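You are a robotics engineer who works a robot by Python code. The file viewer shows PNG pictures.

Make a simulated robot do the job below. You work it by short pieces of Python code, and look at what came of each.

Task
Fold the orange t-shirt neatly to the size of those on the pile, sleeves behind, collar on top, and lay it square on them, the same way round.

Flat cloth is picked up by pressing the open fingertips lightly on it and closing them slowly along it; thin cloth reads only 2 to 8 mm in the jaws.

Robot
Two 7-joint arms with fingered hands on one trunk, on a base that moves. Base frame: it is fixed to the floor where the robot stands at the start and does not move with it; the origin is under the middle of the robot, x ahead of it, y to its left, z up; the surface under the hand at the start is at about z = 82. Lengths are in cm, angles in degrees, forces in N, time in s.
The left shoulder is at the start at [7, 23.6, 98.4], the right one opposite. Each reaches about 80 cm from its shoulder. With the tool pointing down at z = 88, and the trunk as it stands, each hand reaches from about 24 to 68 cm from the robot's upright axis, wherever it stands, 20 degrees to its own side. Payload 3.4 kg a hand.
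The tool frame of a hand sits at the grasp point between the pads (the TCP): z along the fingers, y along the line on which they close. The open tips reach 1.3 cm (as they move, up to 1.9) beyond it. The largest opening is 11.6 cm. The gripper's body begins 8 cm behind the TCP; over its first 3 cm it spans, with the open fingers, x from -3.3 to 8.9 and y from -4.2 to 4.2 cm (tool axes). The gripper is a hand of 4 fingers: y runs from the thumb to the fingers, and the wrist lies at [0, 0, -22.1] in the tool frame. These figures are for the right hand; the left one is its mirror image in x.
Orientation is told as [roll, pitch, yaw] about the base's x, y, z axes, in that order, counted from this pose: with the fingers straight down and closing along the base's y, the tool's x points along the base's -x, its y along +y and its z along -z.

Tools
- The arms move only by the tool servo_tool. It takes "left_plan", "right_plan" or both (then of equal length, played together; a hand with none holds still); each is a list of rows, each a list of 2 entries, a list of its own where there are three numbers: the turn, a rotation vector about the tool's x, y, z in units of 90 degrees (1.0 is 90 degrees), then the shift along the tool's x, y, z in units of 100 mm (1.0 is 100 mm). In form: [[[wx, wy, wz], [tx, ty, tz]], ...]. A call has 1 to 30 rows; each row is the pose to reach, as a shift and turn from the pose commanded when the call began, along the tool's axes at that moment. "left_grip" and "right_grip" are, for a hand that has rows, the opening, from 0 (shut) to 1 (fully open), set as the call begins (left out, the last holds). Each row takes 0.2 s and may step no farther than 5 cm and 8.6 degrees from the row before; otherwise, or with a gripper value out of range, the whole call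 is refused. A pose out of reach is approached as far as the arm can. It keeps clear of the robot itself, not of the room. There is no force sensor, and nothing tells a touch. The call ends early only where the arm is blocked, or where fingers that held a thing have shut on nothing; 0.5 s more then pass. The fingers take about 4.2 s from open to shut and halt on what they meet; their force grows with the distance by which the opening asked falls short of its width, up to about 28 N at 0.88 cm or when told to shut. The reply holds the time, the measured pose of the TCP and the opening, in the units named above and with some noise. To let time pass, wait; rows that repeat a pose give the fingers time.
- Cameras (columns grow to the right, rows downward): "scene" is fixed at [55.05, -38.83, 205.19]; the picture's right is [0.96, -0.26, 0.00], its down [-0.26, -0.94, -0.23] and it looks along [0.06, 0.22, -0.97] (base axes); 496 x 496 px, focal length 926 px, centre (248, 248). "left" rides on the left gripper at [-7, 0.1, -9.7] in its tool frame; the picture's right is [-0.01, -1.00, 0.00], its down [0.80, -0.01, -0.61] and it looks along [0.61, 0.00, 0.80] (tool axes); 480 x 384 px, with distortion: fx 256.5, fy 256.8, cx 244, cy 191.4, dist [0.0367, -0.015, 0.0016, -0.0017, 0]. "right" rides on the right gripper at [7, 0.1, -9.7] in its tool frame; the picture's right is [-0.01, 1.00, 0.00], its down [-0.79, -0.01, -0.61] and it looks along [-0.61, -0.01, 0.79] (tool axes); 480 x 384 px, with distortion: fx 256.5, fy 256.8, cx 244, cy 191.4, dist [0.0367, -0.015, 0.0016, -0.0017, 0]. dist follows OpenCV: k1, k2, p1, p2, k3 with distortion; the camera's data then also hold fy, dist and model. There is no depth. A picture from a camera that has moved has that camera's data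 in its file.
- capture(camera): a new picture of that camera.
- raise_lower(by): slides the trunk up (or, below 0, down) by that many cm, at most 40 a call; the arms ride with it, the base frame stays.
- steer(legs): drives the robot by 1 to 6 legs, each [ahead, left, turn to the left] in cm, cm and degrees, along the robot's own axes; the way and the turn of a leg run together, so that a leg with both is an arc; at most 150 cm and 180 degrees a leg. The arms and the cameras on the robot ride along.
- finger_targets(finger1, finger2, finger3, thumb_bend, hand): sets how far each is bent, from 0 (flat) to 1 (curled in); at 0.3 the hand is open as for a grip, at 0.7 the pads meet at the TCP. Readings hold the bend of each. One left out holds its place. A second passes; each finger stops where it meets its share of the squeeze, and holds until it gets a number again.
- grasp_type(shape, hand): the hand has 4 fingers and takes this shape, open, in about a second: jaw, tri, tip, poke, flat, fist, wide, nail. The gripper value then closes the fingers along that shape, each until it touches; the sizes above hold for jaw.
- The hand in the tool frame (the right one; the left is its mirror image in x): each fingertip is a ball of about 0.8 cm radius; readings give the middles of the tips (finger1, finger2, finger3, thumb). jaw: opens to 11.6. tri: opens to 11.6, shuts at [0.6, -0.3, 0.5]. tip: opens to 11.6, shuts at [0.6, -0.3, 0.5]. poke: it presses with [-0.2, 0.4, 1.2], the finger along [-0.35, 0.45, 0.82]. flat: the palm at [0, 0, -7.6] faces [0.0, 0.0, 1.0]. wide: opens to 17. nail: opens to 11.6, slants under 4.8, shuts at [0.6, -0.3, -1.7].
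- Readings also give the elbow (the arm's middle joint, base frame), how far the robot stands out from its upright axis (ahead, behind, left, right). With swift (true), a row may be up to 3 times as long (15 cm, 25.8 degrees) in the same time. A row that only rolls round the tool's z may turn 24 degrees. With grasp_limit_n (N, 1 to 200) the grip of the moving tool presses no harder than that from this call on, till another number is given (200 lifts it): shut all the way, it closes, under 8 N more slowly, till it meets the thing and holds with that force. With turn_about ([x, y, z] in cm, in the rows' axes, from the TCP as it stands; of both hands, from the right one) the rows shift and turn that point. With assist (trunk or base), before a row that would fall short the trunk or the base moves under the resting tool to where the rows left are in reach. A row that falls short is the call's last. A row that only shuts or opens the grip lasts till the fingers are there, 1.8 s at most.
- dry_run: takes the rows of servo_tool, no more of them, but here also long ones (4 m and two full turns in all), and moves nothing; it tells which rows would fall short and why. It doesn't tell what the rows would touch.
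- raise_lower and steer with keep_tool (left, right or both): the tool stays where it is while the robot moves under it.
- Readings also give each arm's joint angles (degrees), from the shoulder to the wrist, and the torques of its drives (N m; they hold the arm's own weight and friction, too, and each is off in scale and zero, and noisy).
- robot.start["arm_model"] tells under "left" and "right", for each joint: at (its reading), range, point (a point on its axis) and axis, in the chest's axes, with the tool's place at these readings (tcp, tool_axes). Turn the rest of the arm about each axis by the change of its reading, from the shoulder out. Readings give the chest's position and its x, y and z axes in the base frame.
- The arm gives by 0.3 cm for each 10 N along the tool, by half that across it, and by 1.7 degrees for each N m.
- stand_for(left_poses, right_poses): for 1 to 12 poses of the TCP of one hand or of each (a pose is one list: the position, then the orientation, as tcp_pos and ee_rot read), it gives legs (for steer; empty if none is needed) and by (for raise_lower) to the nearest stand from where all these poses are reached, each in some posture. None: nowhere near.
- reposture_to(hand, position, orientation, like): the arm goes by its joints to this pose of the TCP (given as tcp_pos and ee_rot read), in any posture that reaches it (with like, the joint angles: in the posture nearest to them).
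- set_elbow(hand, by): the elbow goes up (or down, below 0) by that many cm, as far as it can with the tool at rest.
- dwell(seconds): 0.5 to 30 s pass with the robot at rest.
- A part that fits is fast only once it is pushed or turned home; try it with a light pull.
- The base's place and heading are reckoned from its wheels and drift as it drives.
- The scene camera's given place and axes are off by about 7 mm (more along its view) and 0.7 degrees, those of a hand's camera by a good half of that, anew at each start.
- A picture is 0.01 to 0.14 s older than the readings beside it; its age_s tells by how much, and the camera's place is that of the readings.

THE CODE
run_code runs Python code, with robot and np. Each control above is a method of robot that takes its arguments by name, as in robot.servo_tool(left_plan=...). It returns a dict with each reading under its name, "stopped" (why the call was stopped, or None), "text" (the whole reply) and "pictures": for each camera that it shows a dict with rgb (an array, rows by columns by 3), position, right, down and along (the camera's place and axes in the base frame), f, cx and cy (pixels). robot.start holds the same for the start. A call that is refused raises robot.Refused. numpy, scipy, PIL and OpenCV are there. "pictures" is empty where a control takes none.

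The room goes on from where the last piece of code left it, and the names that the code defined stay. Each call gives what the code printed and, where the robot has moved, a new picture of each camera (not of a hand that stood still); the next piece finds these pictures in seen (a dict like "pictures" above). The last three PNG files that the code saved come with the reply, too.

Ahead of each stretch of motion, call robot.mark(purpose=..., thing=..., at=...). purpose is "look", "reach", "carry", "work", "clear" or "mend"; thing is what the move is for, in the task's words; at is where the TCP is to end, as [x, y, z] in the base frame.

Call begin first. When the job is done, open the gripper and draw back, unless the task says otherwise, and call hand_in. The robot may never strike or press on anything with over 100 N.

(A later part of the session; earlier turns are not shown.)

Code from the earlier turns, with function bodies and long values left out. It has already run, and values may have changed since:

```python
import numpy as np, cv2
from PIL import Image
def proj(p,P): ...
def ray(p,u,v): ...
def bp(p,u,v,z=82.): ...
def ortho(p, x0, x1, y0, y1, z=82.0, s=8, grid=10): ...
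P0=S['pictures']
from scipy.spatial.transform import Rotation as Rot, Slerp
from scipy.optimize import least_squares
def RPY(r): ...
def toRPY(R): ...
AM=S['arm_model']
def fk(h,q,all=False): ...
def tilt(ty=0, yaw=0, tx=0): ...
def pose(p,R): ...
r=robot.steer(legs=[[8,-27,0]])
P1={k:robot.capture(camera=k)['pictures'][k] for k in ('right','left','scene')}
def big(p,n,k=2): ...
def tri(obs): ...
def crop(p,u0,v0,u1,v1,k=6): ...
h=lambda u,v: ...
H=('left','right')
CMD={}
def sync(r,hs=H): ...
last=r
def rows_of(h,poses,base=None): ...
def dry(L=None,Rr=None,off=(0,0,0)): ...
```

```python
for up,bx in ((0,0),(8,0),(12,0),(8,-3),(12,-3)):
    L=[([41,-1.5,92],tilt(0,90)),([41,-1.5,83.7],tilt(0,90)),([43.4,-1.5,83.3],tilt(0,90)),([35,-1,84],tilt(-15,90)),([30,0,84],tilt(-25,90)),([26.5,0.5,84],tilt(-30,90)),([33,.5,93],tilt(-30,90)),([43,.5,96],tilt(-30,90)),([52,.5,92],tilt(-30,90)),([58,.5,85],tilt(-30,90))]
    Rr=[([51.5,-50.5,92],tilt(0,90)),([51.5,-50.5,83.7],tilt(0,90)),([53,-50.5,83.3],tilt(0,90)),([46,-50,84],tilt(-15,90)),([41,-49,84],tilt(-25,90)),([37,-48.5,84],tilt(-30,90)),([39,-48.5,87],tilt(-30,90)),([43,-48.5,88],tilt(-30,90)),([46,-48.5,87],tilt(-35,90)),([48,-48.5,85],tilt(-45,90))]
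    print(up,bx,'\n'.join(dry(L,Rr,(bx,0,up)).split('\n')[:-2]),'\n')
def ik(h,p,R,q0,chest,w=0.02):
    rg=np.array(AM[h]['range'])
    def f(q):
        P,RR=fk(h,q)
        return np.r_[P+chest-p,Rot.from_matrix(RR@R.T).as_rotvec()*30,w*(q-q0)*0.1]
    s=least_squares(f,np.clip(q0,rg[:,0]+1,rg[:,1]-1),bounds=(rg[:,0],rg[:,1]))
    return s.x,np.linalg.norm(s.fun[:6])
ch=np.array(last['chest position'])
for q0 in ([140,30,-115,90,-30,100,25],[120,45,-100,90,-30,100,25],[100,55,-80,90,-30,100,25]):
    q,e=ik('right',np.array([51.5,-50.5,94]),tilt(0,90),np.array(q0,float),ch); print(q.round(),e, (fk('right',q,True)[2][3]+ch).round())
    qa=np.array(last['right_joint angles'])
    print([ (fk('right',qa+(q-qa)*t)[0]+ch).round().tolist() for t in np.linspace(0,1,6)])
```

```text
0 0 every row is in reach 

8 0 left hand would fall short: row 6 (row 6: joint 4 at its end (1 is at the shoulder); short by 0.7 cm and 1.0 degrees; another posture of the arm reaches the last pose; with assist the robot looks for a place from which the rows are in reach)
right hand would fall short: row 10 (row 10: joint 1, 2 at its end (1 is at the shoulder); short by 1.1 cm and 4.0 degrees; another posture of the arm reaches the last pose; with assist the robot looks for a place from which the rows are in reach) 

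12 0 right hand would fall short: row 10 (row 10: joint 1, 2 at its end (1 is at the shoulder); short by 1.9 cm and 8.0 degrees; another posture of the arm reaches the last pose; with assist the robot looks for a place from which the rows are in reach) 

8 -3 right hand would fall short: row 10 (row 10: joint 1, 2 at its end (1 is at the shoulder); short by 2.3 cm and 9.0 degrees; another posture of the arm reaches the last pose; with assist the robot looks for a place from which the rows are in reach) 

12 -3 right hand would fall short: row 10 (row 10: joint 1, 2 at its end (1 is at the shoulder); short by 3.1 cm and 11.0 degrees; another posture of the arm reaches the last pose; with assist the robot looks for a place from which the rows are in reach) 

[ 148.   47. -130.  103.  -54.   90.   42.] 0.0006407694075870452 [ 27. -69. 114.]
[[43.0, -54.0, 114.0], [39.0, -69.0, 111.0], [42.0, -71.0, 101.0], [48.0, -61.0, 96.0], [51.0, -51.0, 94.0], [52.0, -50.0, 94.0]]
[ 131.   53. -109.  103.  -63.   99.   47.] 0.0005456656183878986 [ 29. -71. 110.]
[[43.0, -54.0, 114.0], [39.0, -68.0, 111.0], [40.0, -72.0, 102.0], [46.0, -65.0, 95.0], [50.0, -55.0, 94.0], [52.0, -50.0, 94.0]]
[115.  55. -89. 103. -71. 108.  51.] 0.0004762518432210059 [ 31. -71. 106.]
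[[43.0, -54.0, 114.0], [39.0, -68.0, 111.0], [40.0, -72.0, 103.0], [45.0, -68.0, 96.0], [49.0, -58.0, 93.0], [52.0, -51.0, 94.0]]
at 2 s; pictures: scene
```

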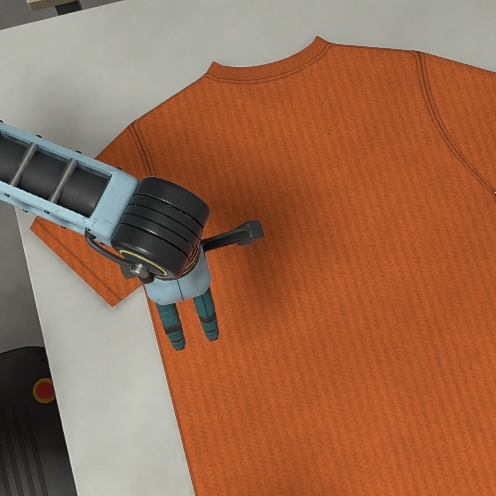

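```python
def ease(n,a=0.25):
    t=np.arange(1,n+1)/n
    v=1/(1-a)
    return np.where(t<a,v*t*t/(2*a),np.where(t>1-a,1-v*(1-t)**2/(2*a),v*(t-a/2)))
from scipy.interpolate import PchipInterpolator
def path(h,wps,n,a=0.25,knots=None,start=None):
    ws=[start or CMD[h]]+[(np.array(p,float),R) for p,R in wps]
    P=np.array([w[0] for w in ws]); Rs=Rot.from_matrix(np.array([w[1] for w in ws]))
    if knots is None:
        d=np.linalg.norm(np.diff(P,axis=0),axis=1)+1e-3+np.degrees((Rs[:-1].inv()*Rs[1:]).magnitude())*0.3
        knots=np.r_[0,np.cumsum(d)]/d.sum()
    s=np.clip(ease(n,a) if a>0 else np.arange(1,n+1)/n,0,1)
    knots=np.array(knots,float); knots[-1]=1
    return list(zip(PchipInterpolator(knots,P)(s),Slerp(knots,Rs)(s).as_matrix()))
def show(r):
    print('t',r['clock'],'stopped',r['stopped'])
    for h in H:
        print(h,r[h+'_tcp_pos'],r[h+'_ee_rot'],'cmd',CMD[h][0].round(2),'gap',r[h+'_finger_gap'],'bend',r[h+'_bend'],'\n   q',r[h+'_joint angles'],'tq',r[h+'_joint torques'],'\n   tips',r[h+'_fingertips'])
    print('base',r['robot x, y, heading'],'chest',r['chest position'])
def go(L=None,Rr=None,lg=None,rg=None,quiet=False,**kw):
    global last
    if L: kw['left_plan']=rows_of('left',L)
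    if Rr: kw['right_plan']=rows_of('right',Rr)
    if lg is not None: kw['left_grip']=float(lg)/11.6
    if rg is not None: kw['right_grip']=float(rg)/11.6
    r=robot.servo_tool(**kw); last=r
    if L: CMD['left']=(np.array(L[-1][0],float),L[-1][1])
    if Rr: CMD['right']=(np.array(Rr[-1][0],float),Rr[-1][1])
    extra=r['text'].split('clock:')[0].strip()
    if extra: print('>>',extra)
    if r['stopped']: print('STOPPED',r['stopped']); 
    if not quiet: show(r)
    return r
def cap(*ks): return {k:robot.capture(camera=k)['pictures'][k] for k in (ks or ('scene','left','right'))}
L=path('left',[([41,-1.5,90],tilt(0,90))],14)
Rr=path('right',[([51.3,-50.5,91],tilt(0,90))],14)
print(dry(L,Rr))
robot.mark(purpose="reach",thing="near sleeve and near hem corner of the orange t-shirt",at=[41,-1.5,84])
r=go(L,Rr,4.6,4.0)
P2=cap()
big(P2['left'],'a.png'); big(P2['right'],'b.png')
```

```text
every row is in reach
left fingertips at the last pose, as now bent (base frame): [[34.3, 0.5, 89.5], [34.3, -3.3, 89.5], [47.5, -3.3, 89.5], [47.5, 0.5, 89.5]]
right fingertips at the last pose, as now bent (base frame): [[44.6, -52.3, 90.6], [44.6, -48.5, 90.6], [57.8, -48.5, 90.6], [57.8, -52.3, 90.6]]
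t 6.4 stopped None
left [40.85, -1.39, 89.99] [-0.2, 0.1, 90.0] cmd [41.  -1.5 90. ] gap 4.7 bend [0.54, 0.54, 0.54, 0.53] 
   q [148.1, 71.2, -121.8, 131.1, -61.8, 97.0, 56.4] tq [6.31, -5.14, 5.8, -1.62, -0.24, 0.06, 0.02] 
   tips [[-1.91, 3.18, 0.51], [1.84, 3.11, 0.52], [1.92, -3.11, 0.39], [-1.88, -3.06, 0.34]]
right [51.16, -50.39, 91.11] [-0.2, 0.3, 89.8] cmd [ 51.3 -50.5  91. ] gap 4.07 bend [0.56, 0.56, 0.56, 0.56] 
   q [-31.4, 131.6, 45.6, 107.4, -55.6, 85.4, 43.1] tq [9.18, 2.94, 4.69, -3.34, -0.03, 0.14, -0.09] 
   tips [[1.87, 2.8, 0.41], [-1.93, 2.86, 0.49], [-1.92, -2.77, 0.44], [1.96, -2.84, 0.41]]
base [7.7, -26.46, 0.0] chest [8.11, -26.59, 98.4]
at 6 s; pictures: scene, right, left, a.png, b.png
```

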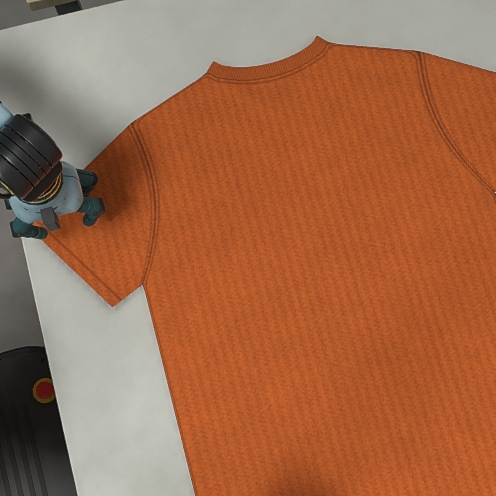

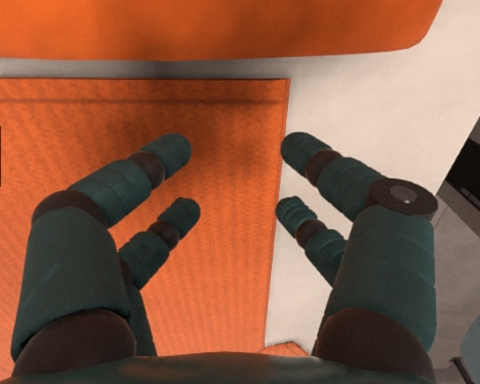

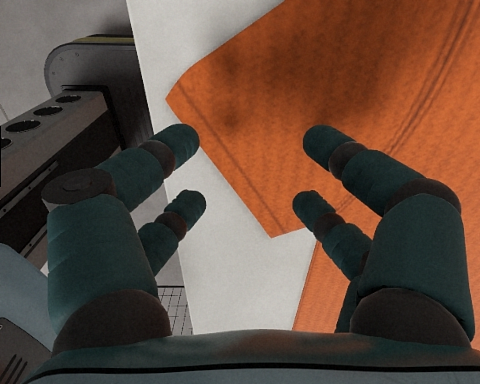

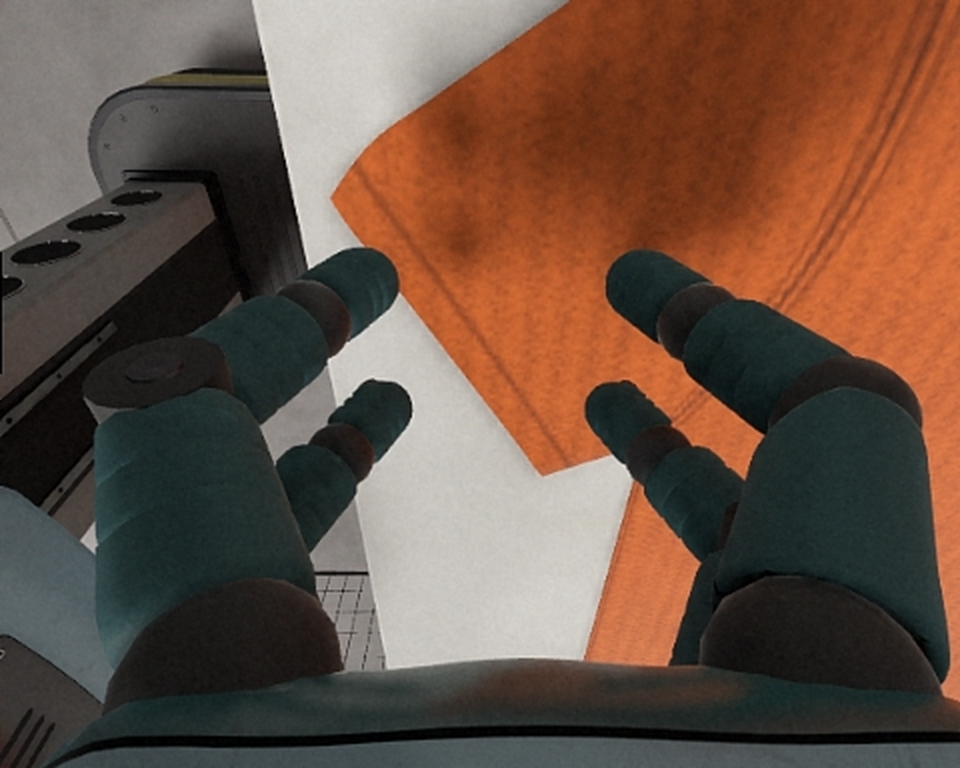

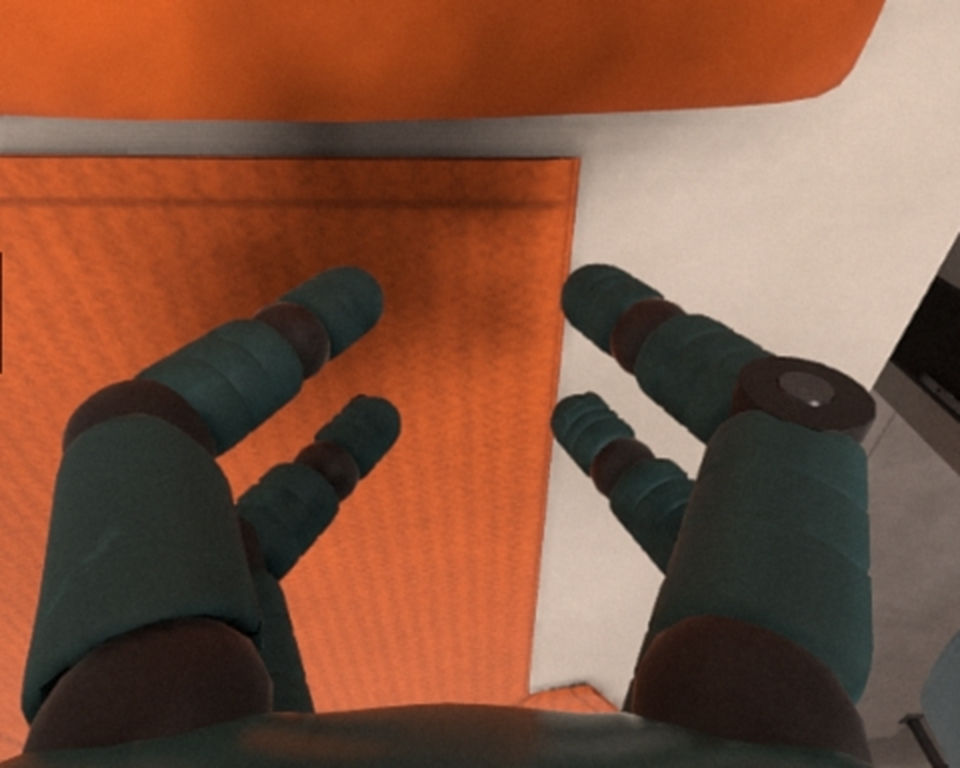

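```python
hh=lambda u,v:(u/2-.25,v/2-.25)
print('hem near',tri([(P1['right'],*hh(491,180)),(P2['right'],*hh(580,157))]))
print('tip',tri([(P0['left'],*hh(620,288)),(P1['left'],140,185.5),(P2['left'],*hh(331,198))]))
print('low',tri([(P0['left'],*hh(856,173)),(P1['left'],219.5,141),(P2['left'],*hh(543,476))]))
for z in (82,82.5):
    print(z,bp(P2['right'],*hh(580,157),z).round(2),bp(P2['right'],*hh(528,690),z).round(2),bp(P2['right'],*hh(0,157),z).round(2),bp(P2['left'],*hh(331,198),z).round(2),bp(P2['left'],*hh(543,476),z).round(2),bp(P2['left'],*hh(378,135),z).round(2))
def tips(r,h):
    R=RPY(r[h+'_ee_rot']); return np.array(r[h+'_tcp_pos'])+np.array(r[h+'_fingertips'])@R.T
def overlay(p,r,h,name,k=2,z=82.2):
    im=cv2.resize(p['rgb'],None,fx=k,fy=k,interpolation=cv2.INTER_CUBIC)
    for t in tips(r,h):
        u,v=proj(p,t); d=(t-p['position'])@p['along']
        cv2.circle(im,(int((u+.5)*k),int((v+.5)*k)),int(0.8/d*p['f']*k),(255,255,0),1)
        u,v=proj(p,[t[0],t[1],z]); cv2.drawMarker(im,(int((u+.5)*k),int((v+.5)*k)),(0,255,255),0,12,1)
    Image.fromarray(im).save(name)
overlay(P2['left'],last,'left','a.png'); overlay(P2['right'],last,'right','b.png')
Image.fromarray(crop(P2['right'],230,55,330,135,9)).save('c.png')
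```

```text
hem near (array([ 47.89, -53.28,  83.24]), [[1.9, 1.1], [2.7, -5.0]])
tip (array([35.39, -0.15, 82.21]), [[-0.8, -0.9], [-0.6, -0.8], [-3.3, 3.8]])
low (array([ 43.51, -13.61,  82.27]), [[-0.6, -1.6], [-0.4, -0.4], [-2.2, 1.9]])
82 [ 47.83 -52.68  82.  ] [ 48.27 -11.01  82.  ] [ 67.8  -52.83  82.  ] [3.56e+01 4.00e-02 8.20e+01] [ 43.76 -13.63  82.  ] [37.43  2.01 82.  ]
82.5 [ 47.91 -52.8   82.5 ] [ 48.34 -12.22  82.5 ] [ 67.36 -52.94  82.5 ] [35.75  0.2  82.5 ] [ 43.67 -13.08  82.5 ] [37.52  2.11 82.5 ]
at 6 s; pictures: a.png, b.png, c.png
```

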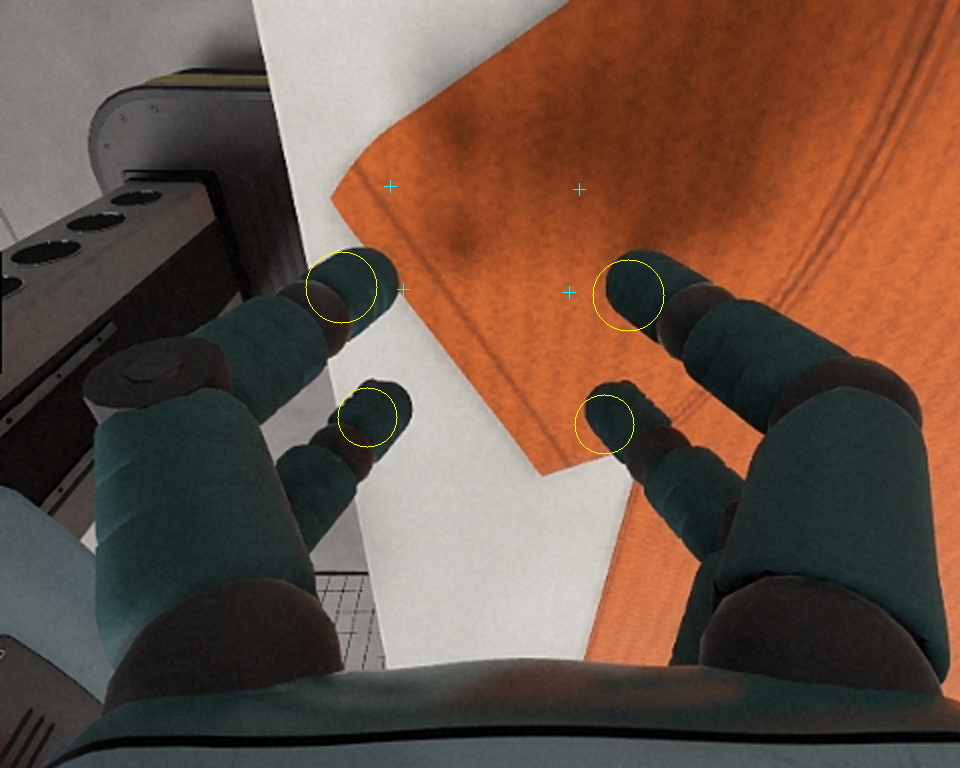

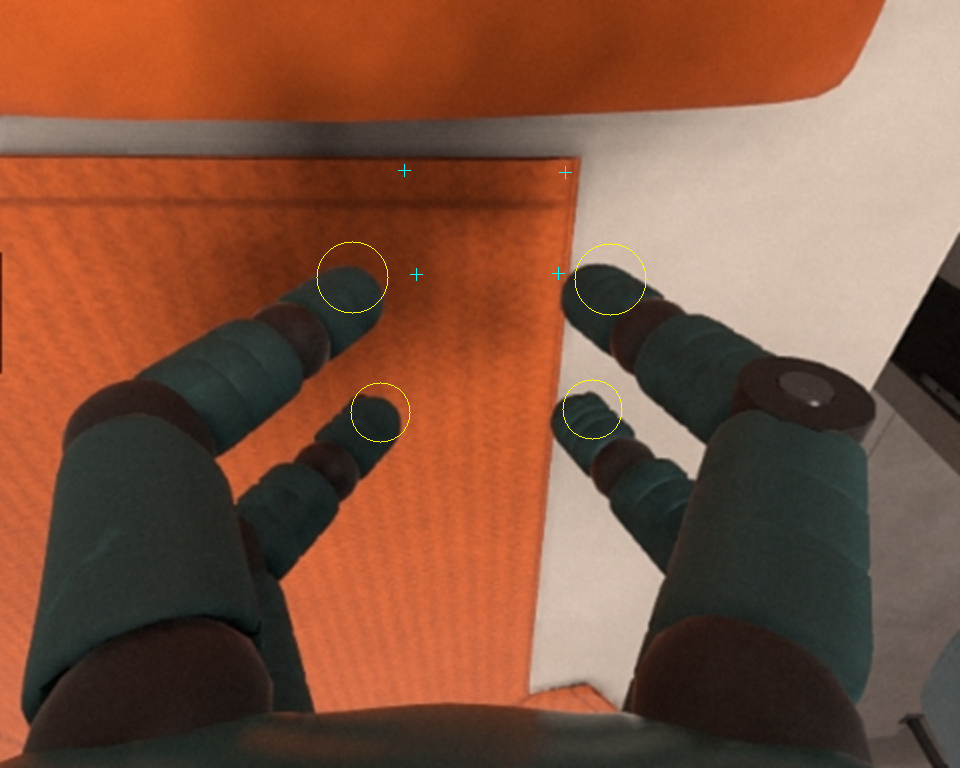

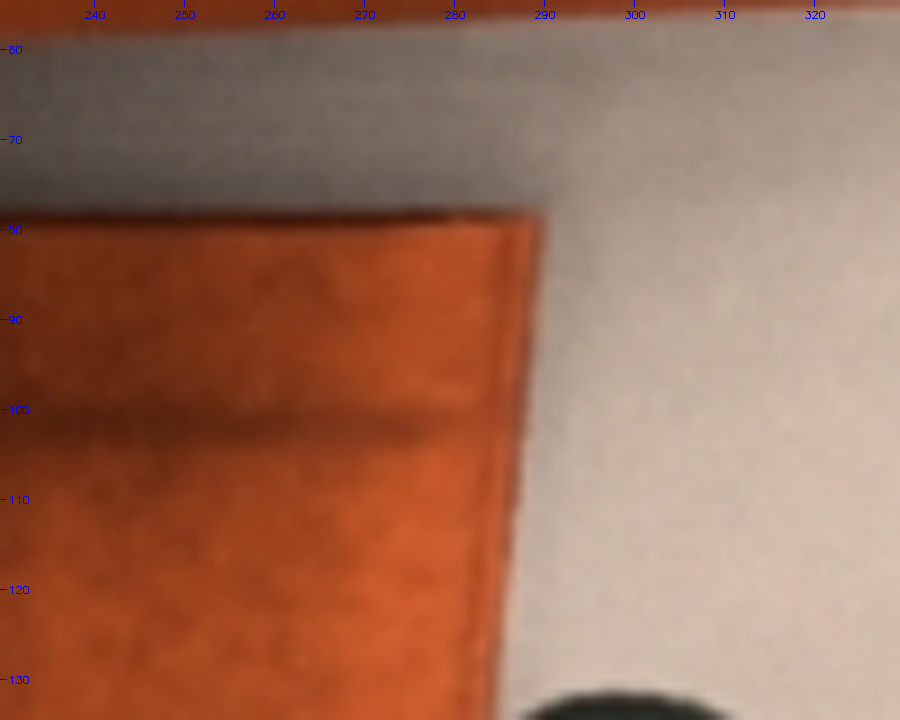

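```python
def fix(p,c):
    q=dict(p); M=np.array([p['right'],p['down'],p['along']]).T
    q['position']=p['position']+M@c[:3]
    M2=M@Rot.from_rotvec(np.radians(c[3:])).as_matrix()
    q['right'],q['down'],q['along']=M2.T
    return q
OBS=[('tip','left',P0['left'],hh(620,288)),('tip','left',P1['left'],(140,185.5)),('tip','left',P2['left'],hh(331,198)),('tip','right',P0['right'],hh(860,111)),('tip','scene',P0['scene'],hh(61,457)),
('low','left',P0['left'],hh(856,173)),('low','left',P1['left'],(219.5,141)),('low','left',P2['left'],hh(543,476)),('low','right',P0['right'],hh(649,229)),('low','scene',P0['scene'],hh(225,613)),('low','right',P2['right'],hh(585,684)),
('pit','left',P0['left'],hh(856,87)),('pit','left',P1['left'],(204,109)),('pit','right',P0['right'],hh(660,279)),('pit','scene',P0['scene'],hh(287,570)),('pit','right',P2['right'],hh(528,693)),
('hn','right',P1['right'],hh(491,180)),('hn','right',P2['right'],(290,78)),
('hf','right',P0['right'],hh(302,592)),('hf','right',P1['right'],hh(489,557)),
('sh','right',P0['right'],hh(900,316)),('sh','scene',P0['scene'],hh(268,243)),('sh','left',P1['left'],(18,73)),
('pit2','right',P0['right'],hh(590,593)),('pit2','scene',P0['scene'],hh(990,385))]
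FT={'left':[hh(*a) for a in [(366,281),(640,283),(384,408),(613,410)]],'right':[hh(*a) for a in [(350,300),(596,297),(372,424),(581,421)]]}
r2=last
names=sorted({o[0] for o in OBS})
X0=np.array([[bp(o[2],*o[3])[:2] for o in OBS if o[0]==n][0] for n in names])
def res(x):
    C={'left':x[:6],'right':x[6:12],'scene':x[12:18]}; z=x[18]; X=x[19:].reshape(-1,2)
    out=[]
    for n,c,p,uv in OBS:
        out+=list((np.array(proj(fix(p,C[c]),np.r_[X[names.index(n)],z]))-uv)/1.0)
    for h in H:
        T=tips(r2,h); pr=np.array([proj(fix(P2[h],C[h]),t) for t in T])
        out+=list((pr.mean(0)-np.mean(FT[h],0))/1.5)
    out+=list(x[:3]/.3)+list(x[3:6]/.35)+list(x[6:9]/.3)+list(x[9:12]/.35)+list(x[12:15]/[.5,.5,1])+list(x[15:18]/.5)+[(z-82.3)/1]
    return np.array(out)
s=least_squares(res,np.r_[np.zeros(18),82.3,X0.ravel()],loss='soft_l1')
print(s.x[:18].reshape(3,6).round(2),s.x[18].round(2),np.sqrt(np.linalg.inv(s.jac.T@s.jac)[18,18]))
print(dict(zip(names,s.x[19:].reshape(-1,2).round(2).tolist())))
print(s.fun[:2*len(OBS)+4].reshape(-1,2).round(1).tolist())
CAL={'left':s.x[:6],'right':s.x[6:12],'scene':s.x[12:18]}
def cap(*ks): return {k:fix(robot.capture(camera=k)['pictures'][k],CAL[k]) for k in (ks or ('scene','left','right'))}
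Q0={k:fix(P0[k],CAL[k]) for k in P0};Q1={k:fix(P1[k],CAL[k]) for k in P1};Q2={k:fix(P2[k],CAL[k]) for k in P2}
print('pile top near corner',tri([(Q0['right'],45,119),(Q1['right'],225,57)]))
print('pile low near corner',tri([(Q0['right'],48.5,107.5),(Q1['right'],224,47),(Q2['right'],*hh(835,92))]))
for n,(u,v) in dict(col1=(428,122),col2=(636,71),colb1=(414,148),colb2=(660,86),sh2=(838,102)).items():
    print(n,bp(Q0['scene'],*hh(u,v),s.x[18]).round(1))
overlay(Q2['left'],last,'left','a.png'); overlay(Q2['right'],last,'right','b.png')
```

```text
[[-0.38  0.31 -0.14  0.39  0.15 -0.  ]
 [ 0.1  -0.34 -0.03  0.1   0.48  0.17]
 [ 0.02 -0.17  1.34  0.25  0.07  0.26]] 82.25 0.1673476316410398
{'hf': [96.43, -53.59], 'hn': [47.6, -53.12], 'low': [43.43, -13.56], 'pit': [48.07, -11.67], 'pit2': [97.61, -12.21], 'sh': [52.21, 10.92], 'tip': [35.23, -0.02]}
[[-0.3, 0.1], [0.7, -0.1], [-0.4, 0.1], [-0.2, 0.4], [0.3, -0.8], [-0.8, -0.7], [1.3, -0.0], [0.0, -0.2], [0.3, -1.1], [0.5, 0.1], [0.1, -0.3], [0.6, 0.2], [1.3, 0.3], [0.7, -0.2], [-0.2, -0.9], [-0.9, 0.8], [-0.3, 0.1], [0.0, 0.1], [0.8, 0.2], [-0.8, -0.4], [0.0, 0.5], [-1.1, 1.6], [-0.6, -0.3], [0.8, -0.3], [0.2, 0.3], [-0.5, 0.5], [-0.0, -0.3]]
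pile top near corner (array([ 42.32, -55.72,  86.78]), [[-0.1, -0.1], [0.1, 0.2]])
pile low near corner (array([ 41.36, -55.62,  85.16]), [[0.7, 0.9], [2.0, -0.4], [4.1, -6.7]])
col1 [65.5 16.9 82.2]
col2 [80.9 16.7 82.2]
colb1 [64.1 15.3 82.2]
colb2 [82.2 15.2 82.2]
sh2 [94.  10.6 82.2]
at 6 s; pictures: a.png, b.png
```

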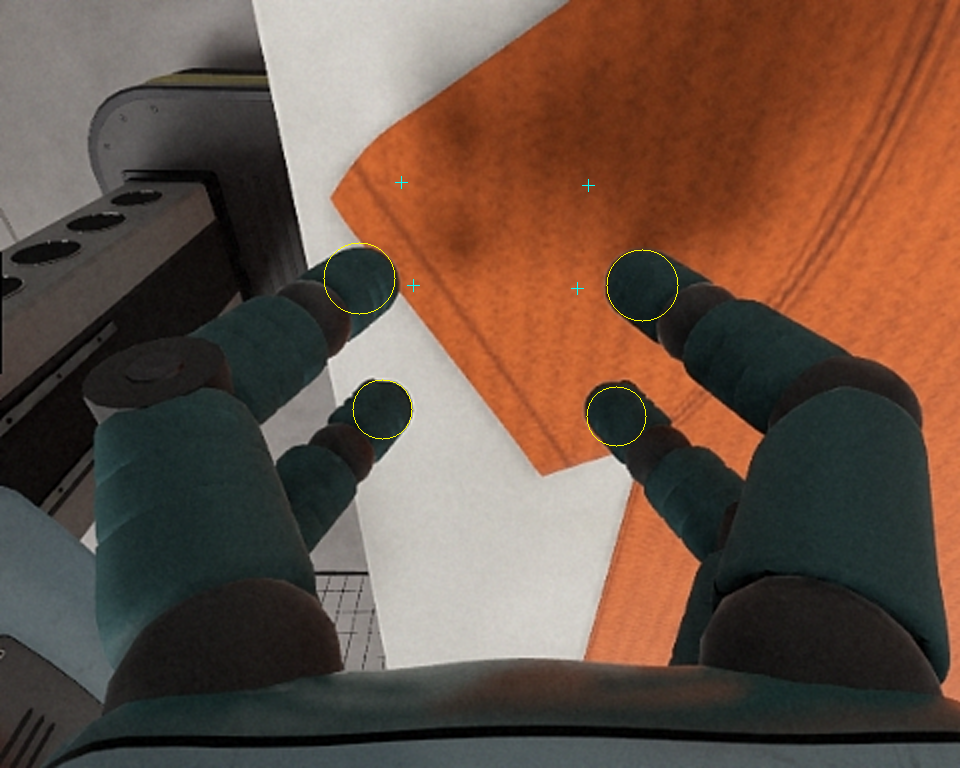

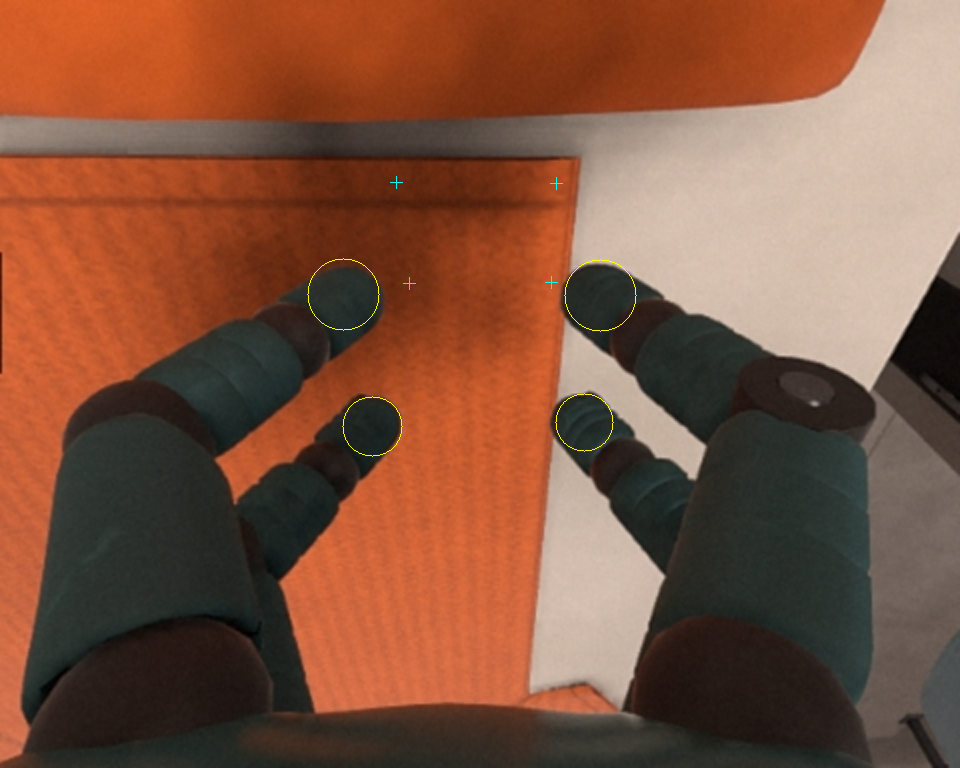

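```python
for z in (86.8,87.3,87.8):
    print(z,[bp(Q1['right'],*hh(*a),z).round(1)[:2].tolist() for a in [(452,116),(230,116),(20,112),(455,430),(330,431),(190,437),(467,280),(55,330)]])
def tq(n=1):
    return {h:np.array(last[h+'_joint torques']) for h in H}
t0=tq()
L=path('left',[([41.2,-1.0,86],tilt(0,90)),([41.2,-1.0,83.35],tilt(0,90))],7,a=0.4)
Rr=path('right',[([51.4,-50.2,86],tilt(0,90)),([51.4,-50.2,83.35],tilt(0,90))],7,a=0.4)
r=go(L,Rr)
def force(r,h,t0=None):
    q=np.array(r[h+'_joint angles']); J=np.array([(fk(h,q+np.eye(7)[i]*0.1)[0]-fk(h,q)[0])/np.radians(0.1)/100 for i in range(7)])
    return np.linalg.lstsq(J,-(np.array(r[h+'_joint torques'])-t0),rcond=None)[0].round(1)
for h in H: print(h,force(r,h,t0[h]))
```

```text
86.8 [[42.4, -55.6], [42.4, -69.7], [42.2, -82.6], [69.5, -56.6], [69.4, -68.6], [69.9, -81.9], [53.8, -55.0], [58.0, -88.4]]
87.3 [[42.3, -55.6], [42.3, -69.5], [42.1, -82.2], [69.0, -56.6], [69.0, -68.4], [69.5, -81.5], [53.6, -55.0], [57.7, -88.0]]
87.8 [[42.2, -55.6], [42.2, -69.3], [42.0, -81.8], [68.6, -56.6], [68.5, -68.2], [69.0, -81.1], [53.3, -55.0], [57.4, -87.5]]
t 8.3 stopped None
left [41.08, -0.89, 83.53] [-0.1, 0.1, 90.0] cmd [41.2  -1.   83.35] gap 4.7 bend [0.54, 0.54, 0.54, 0.53] 
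   q [140.8, 75.4, -126.6, 135.9, -72.8, 90.8, 56.5] tq [5.15, -4.85, 4.78, 0.37, -0.34, 0.11, 0.01] 
   tips [[-1.91, 3.18, 0.51], [1.84, 3.11, 0.52], [1.92, -3.11, 0.39], [-1.88, -3.06, 0.34]]
right [51.27, -50.08, 83.5] [-0.2, 0.3, 89.8] cmd [ 51.4  -50.2   83.35] gap 4.09 bend [0.56, 0.56, 0.56, 0.56] 
   q [-38.1, 130.8, 41.8, 112.9, -62.8, 75.1, 46.5] tq [9.11, 2.66, 4.18, -1.87, 0.07, 0.1, -0.05] 
   tips [[1.87, 2.8, 0.41], [-1.93, 2.86, 0.49], [-1.92, -2.77, 0.44], [1.96, -2.84, 0.41]]
base [7.7, -26.46, 0.0] chest [8.08, -26.61, 98.36]
left [2.9 1.4 3.3]
right [ 3.  -0.2  0. ]
at 8 s; pictures: scene, right, left
```

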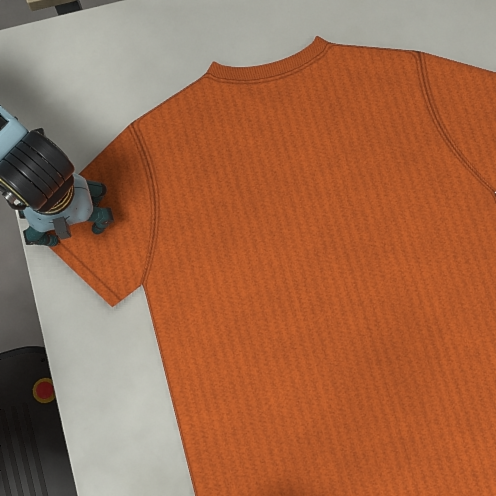

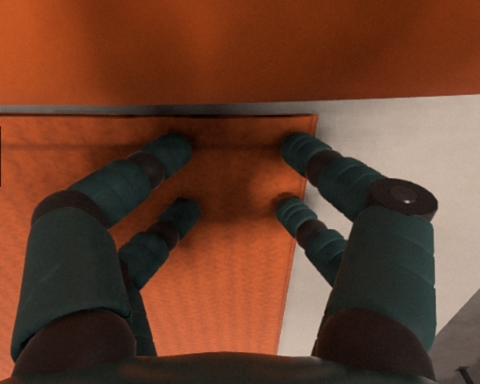

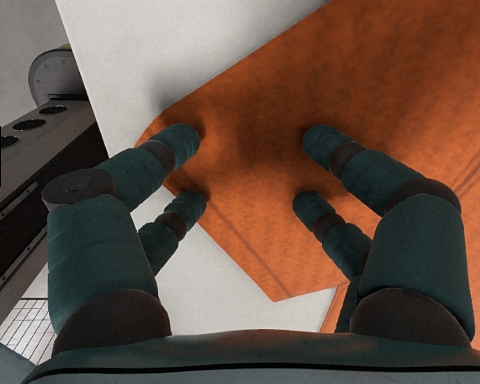

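```python
P3=cap('left','right')
t0=tq()
def shift(h,d): return (CMD[h][0]+np.array(d,float),CMD[h][1])
r=go([shift('left',[0,0,-.3])],[shift('right',[0,0,-.3])])
for h in H: print(h,force(r,h,t0[h]))
P3b=cap('left','right')
Image.fromarray(np.vstack([np.hstack([crop(P[h],130,90,370,250,3) for h in H]) for P in (P3,P3b)])).save('a.png')
```

```text
t 8.8 stopped None
left [41.03, -0.89, 83.49] [-0.2, 0.1, 90.0] cmd [41.2  -1.   83.05] gap 4.72 bend [0.55, 0.54, 0.54, 0.53] 
   q [140.7, 75.5, -126.6, 135.9, -73.0, 90.7, 56.5] tq [3.43, -5.58, 2.48, 0.89, -0.19, 0.06, 0.02] 
   tips [[-1.85, 3.13, 0.38], [1.93, 3.16, 0.43], [1.92, -3.11, 0.39], [-1.9, -3.19, 0.48]]
right [51.25, -50.08, 83.45] [-0.4, 0.3, 89.8] cmd [ 51.4  -50.2   83.05] gap 4.1 bend [0.57, 0.57, 0.56, 0.56] 
   q [-38.1, 130.8, 41.7, 113.0, -62.9, 74.8, 46.6] tq [6.11, 3.54, 2.36, -1.07, 0.26, 0.21, -0.09] 
   tips [[1.87, 2.8, 0.41], [-1.93, 2.86, 0.49], [-1.92, -2.77, 0.44], [1.96, -2.84, 0.41]]
base [7.7, -26.46, 0.0] chest [8.0, -26.63, 98.38]
left [-0.3  0.4  7.8]
right [-0.7 -1.1  8.1]
at 9 s; pictures: scene, a.png
```

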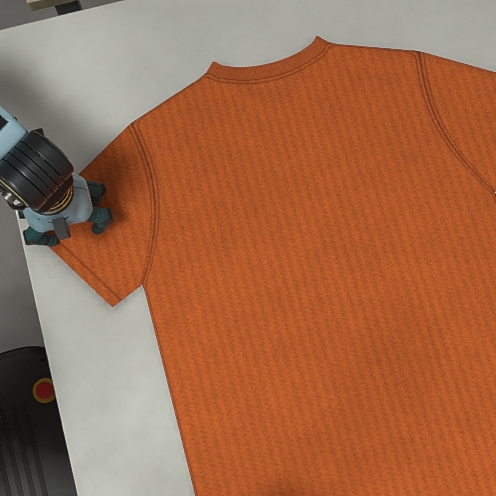

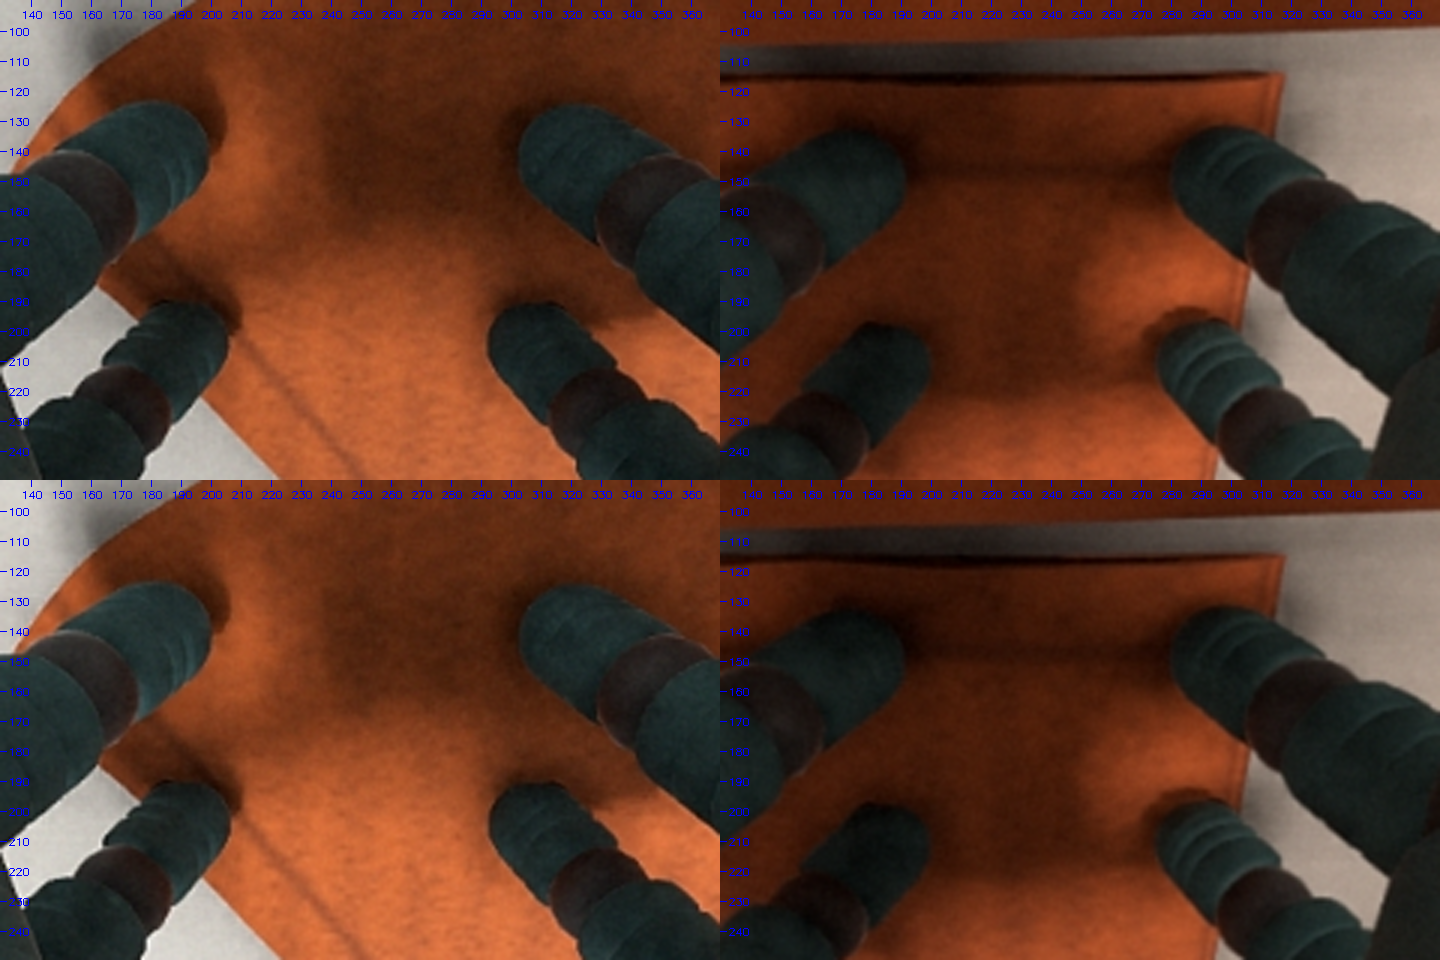

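```python
r=go([shift('left',[0,0,.1])]*9,[shift('right',[0,0,.1])]*9,0,0)
for h in H: print(h,force(r,h,t0[h]))
P4=cap()
big(P4['left'],'a.png'); big(P4['right'],'b.png')
```

```text
t 11.2 stopped None
left [41.19, -0.9, 83.52] [-0.5, 0.0, 90.0] cmd [41.2  -1.   83.15] gap 0.69 bend [0.59, 0.59, 0.71, 0.7] 
   q [140.6, 75.3, -126.5, 135.8, -73.1, 90.5, 56.5] tq [3.66, -5.44, 2.62, 1.35, 0.52, 0.53, 0.04] 
   tips [[-1.91, 2.39, 0.36], [1.93, 2.45, 0.36], [1.87, -0.5, 0.38], [-1.92, -0.37, 0.39]]
right [51.31, -50.05, 83.57] [-0.2, 0.1, 89.8] cmd [ 51.4  -50.2   83.15] gap 0.0 bend [0.69, 0.7, 0.7, 0.7] 
   q [-38.2, 130.8, 41.9, 112.6, -62.5, 75.1, 46.2] tq [6.35, 3.54, 2.29, -1.3, -0.16, 0.16, -0.01] 
   tips [[1.96, 1.04, 0.46], [-1.88, 0.87, 0.46], [-1.99, -0.78, 0.49], [1.93, -0.71, 0.55]]
base [7.7, -26.46, 0.0] chest [8.0, -26.6, 98.35]
left [ 3.1 -0.1  5. ]
right [-1.5 -0.5  8. ]
at 13 s; pictures: scene, right, left, a.png, b.png
```

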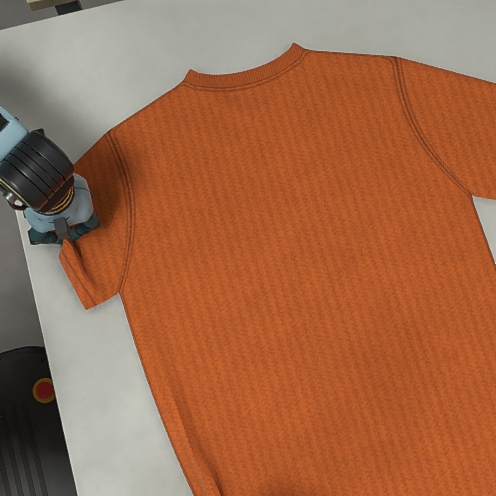

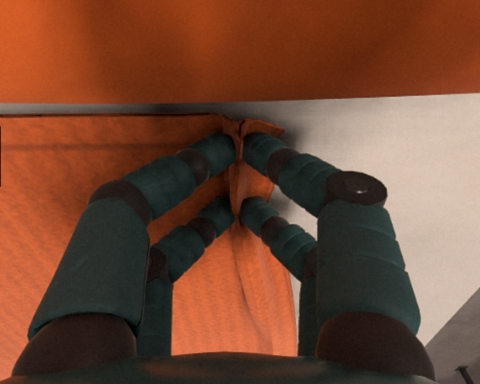

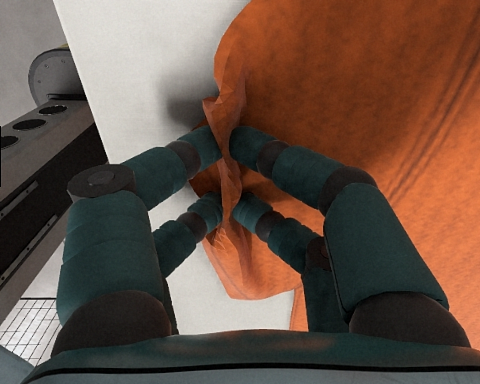

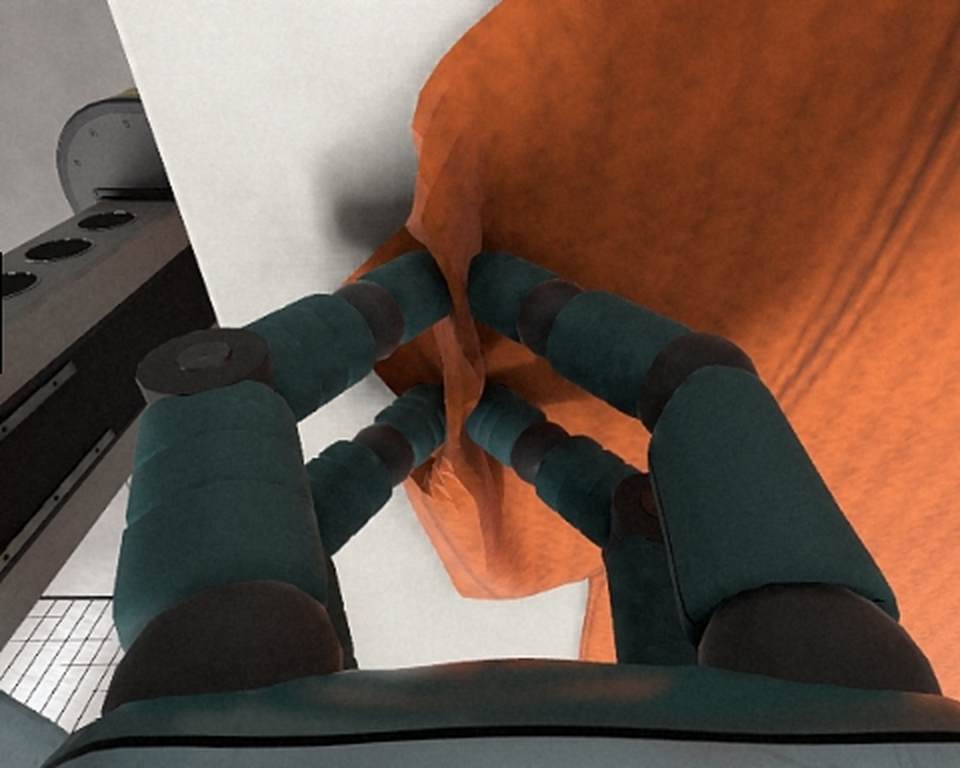

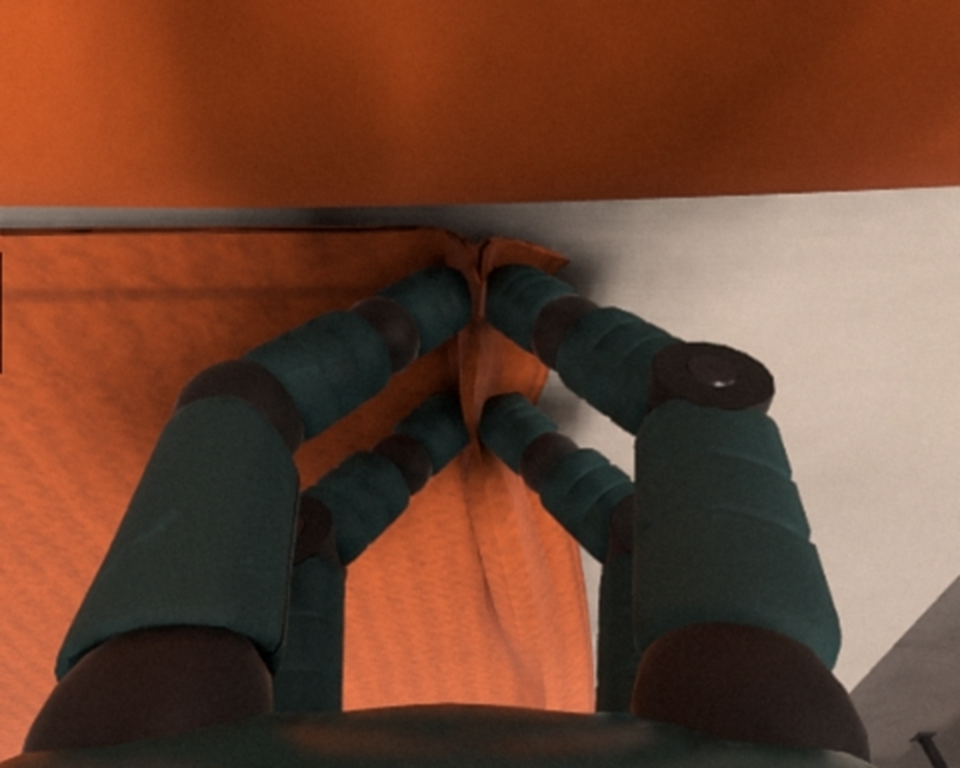

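```python
ZC=82.3
Image.fromarray(ortho(P4['scene'],25,110,-55,25,z=ZC,s=11,grid=5)).save('a.png')
for n,(u,v) in dict(col1=(191,69),col2=(295,43),sh=(112,128),sh2=(396,57),pit=(121,292),pit2=(471,196),side=(192,494),side2=(495,262)).items():
    print(n,bp(P4['scene'],u,v,ZC).round(1))
for h in H: print(tips(last,h).round(2))
print(bp(P4['right'],0,116,ZC),bp(P4['right'],200,114,ZC))
```

```text
col1 [62.1 16.5 82.3]
col2 [77.4 16.4 82.3]
sh [49.3 10.9 82.3]
sh2 [90.6 10.5 82.3]
pit [ 45.  -12.   82.3]
pit2 [ 94.3 -11.8  82.3]
side [ 47.5 -39.7  82.3]
side2 [ 94.4 -21.5  82.3]
[[38.8   1.01 83.14]
 [38.74 -2.83 83.14]
 [41.69 -2.77 83.14]
 [41.56  1.02 83.13]]
[[ 50.26 -52.01  83.11]
 [ 50.45 -48.17  83.1 ]
 [ 52.1  -48.06  83.08]
 [ 52.02 -51.98  83.03]]
[ 61.44619666 -53.13983098  82.3       ] [ 52.85935918 -53.17750347  82.3       ]
at 13 s; pictures: a.png
```

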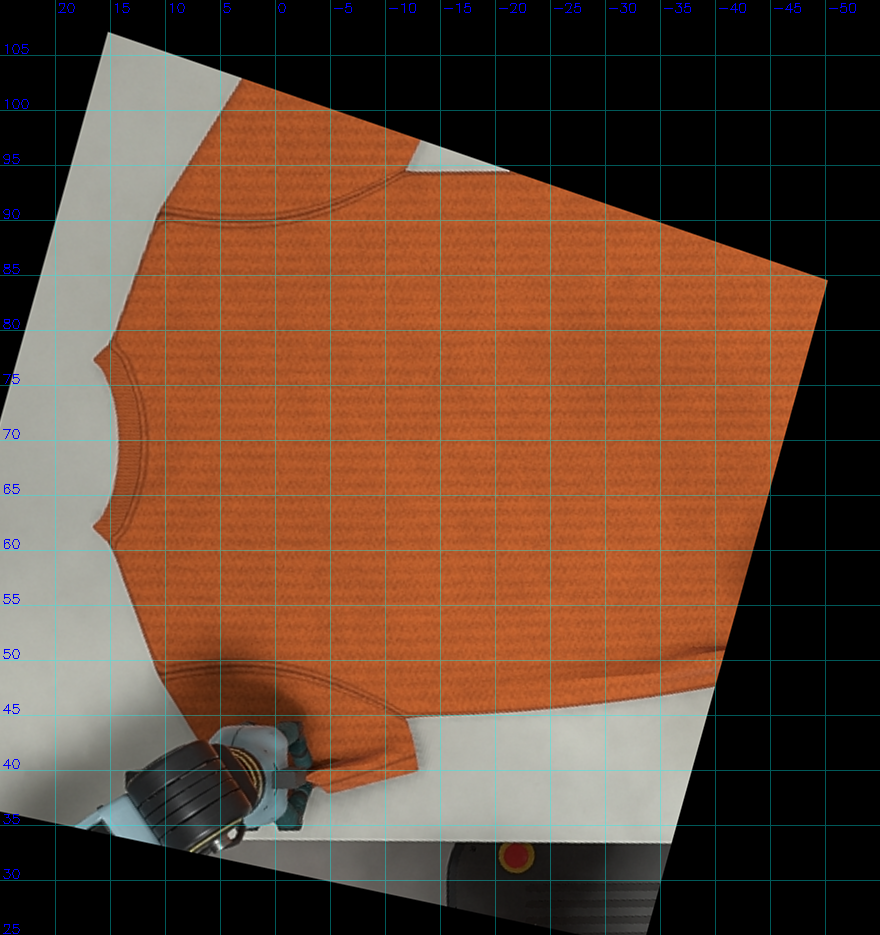

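```python
L=path('left',[([40,-0.9,84.0],tilt(-2,90)),([27.8,0.5,84.2],tilt(-30,90))],13,knots=[0,.1,1])
Rr=path('right',[([50.1,-50.1,84.0],tilt(-2,90)),([37.3,-48.7,84.2],tilt(-30,90))],13,knots=[0,.1,1])
print(dry(L,Rr))
robot.mark(purpose="carry",thing="orange t-shirt, slid into line with the pile",at=[27.8,0.5,84.2])
r=go(L,Rr)
P5=cap()
Image.fromarray(ortho(P5['scene'],20,105,-55,25,z=ZC,s=11,grid=5)).save('a.png')
```

```text
every row is in reach
left fingertips at the last pose, as now bent (base frame): [[26.0, 2.5, 84.8], [25.9, -1.3, 84.9], [27.3, -1.3, 84.2], [27.3, 2.5, 84.3]]
right fingertips at the last pose, as now bent (base frame): [[36.2, -50.5, 84.3], [36.3, -46.7, 84.2], [37.6, -46.7, 83.4], [37.6, -50.4, 83.6]]
t 19.3 stopped None
left [27.69, 0.63, 84.17] [29.9, -0.1, 89.8] cmd [27.8  0.5 84.2] gap 0.27 bend [0.63, 0.63, 0.76, 0.71] 
   q [137.5, 84.6, -125.8, 141.7, -52.6, 109.8, 61.3] tq [4.55, -5.13, 5.09, 0.73, 0.4, 0.5, 0.0] 
   tips [[-1.87, 1.83, 0.28], [1.89, 1.89, 0.45], [1.93, 0.43, 0.19], [-1.85, 0.53, 0.09]]
right [37.21, -48.55, 84.31] [29.9, -0.1, 89.8] cmd [ 37.3 -48.7  84.2] gap 0.0 bend [0.69, 0.7, 0.7, 0.71] 
   q [-37.5, 129.0, 40.7, 121.0, -42.0, 91.1, 49.1] tq [8.17, 3.4, 3.94, -2.13, 0.33, 0.55, -0.08] 
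   tips [[1.96, 1.04, 0.46], [-1.88, 0.87, 0.46], [-1.99, -0.78, 0.49], [1.86, -0.58, 0.39]]
base [7.7, -26.46, 0.0] chest [8.09, -26.58, 98.28]
at 21 s; pictures: scene, right, left, a.png
```

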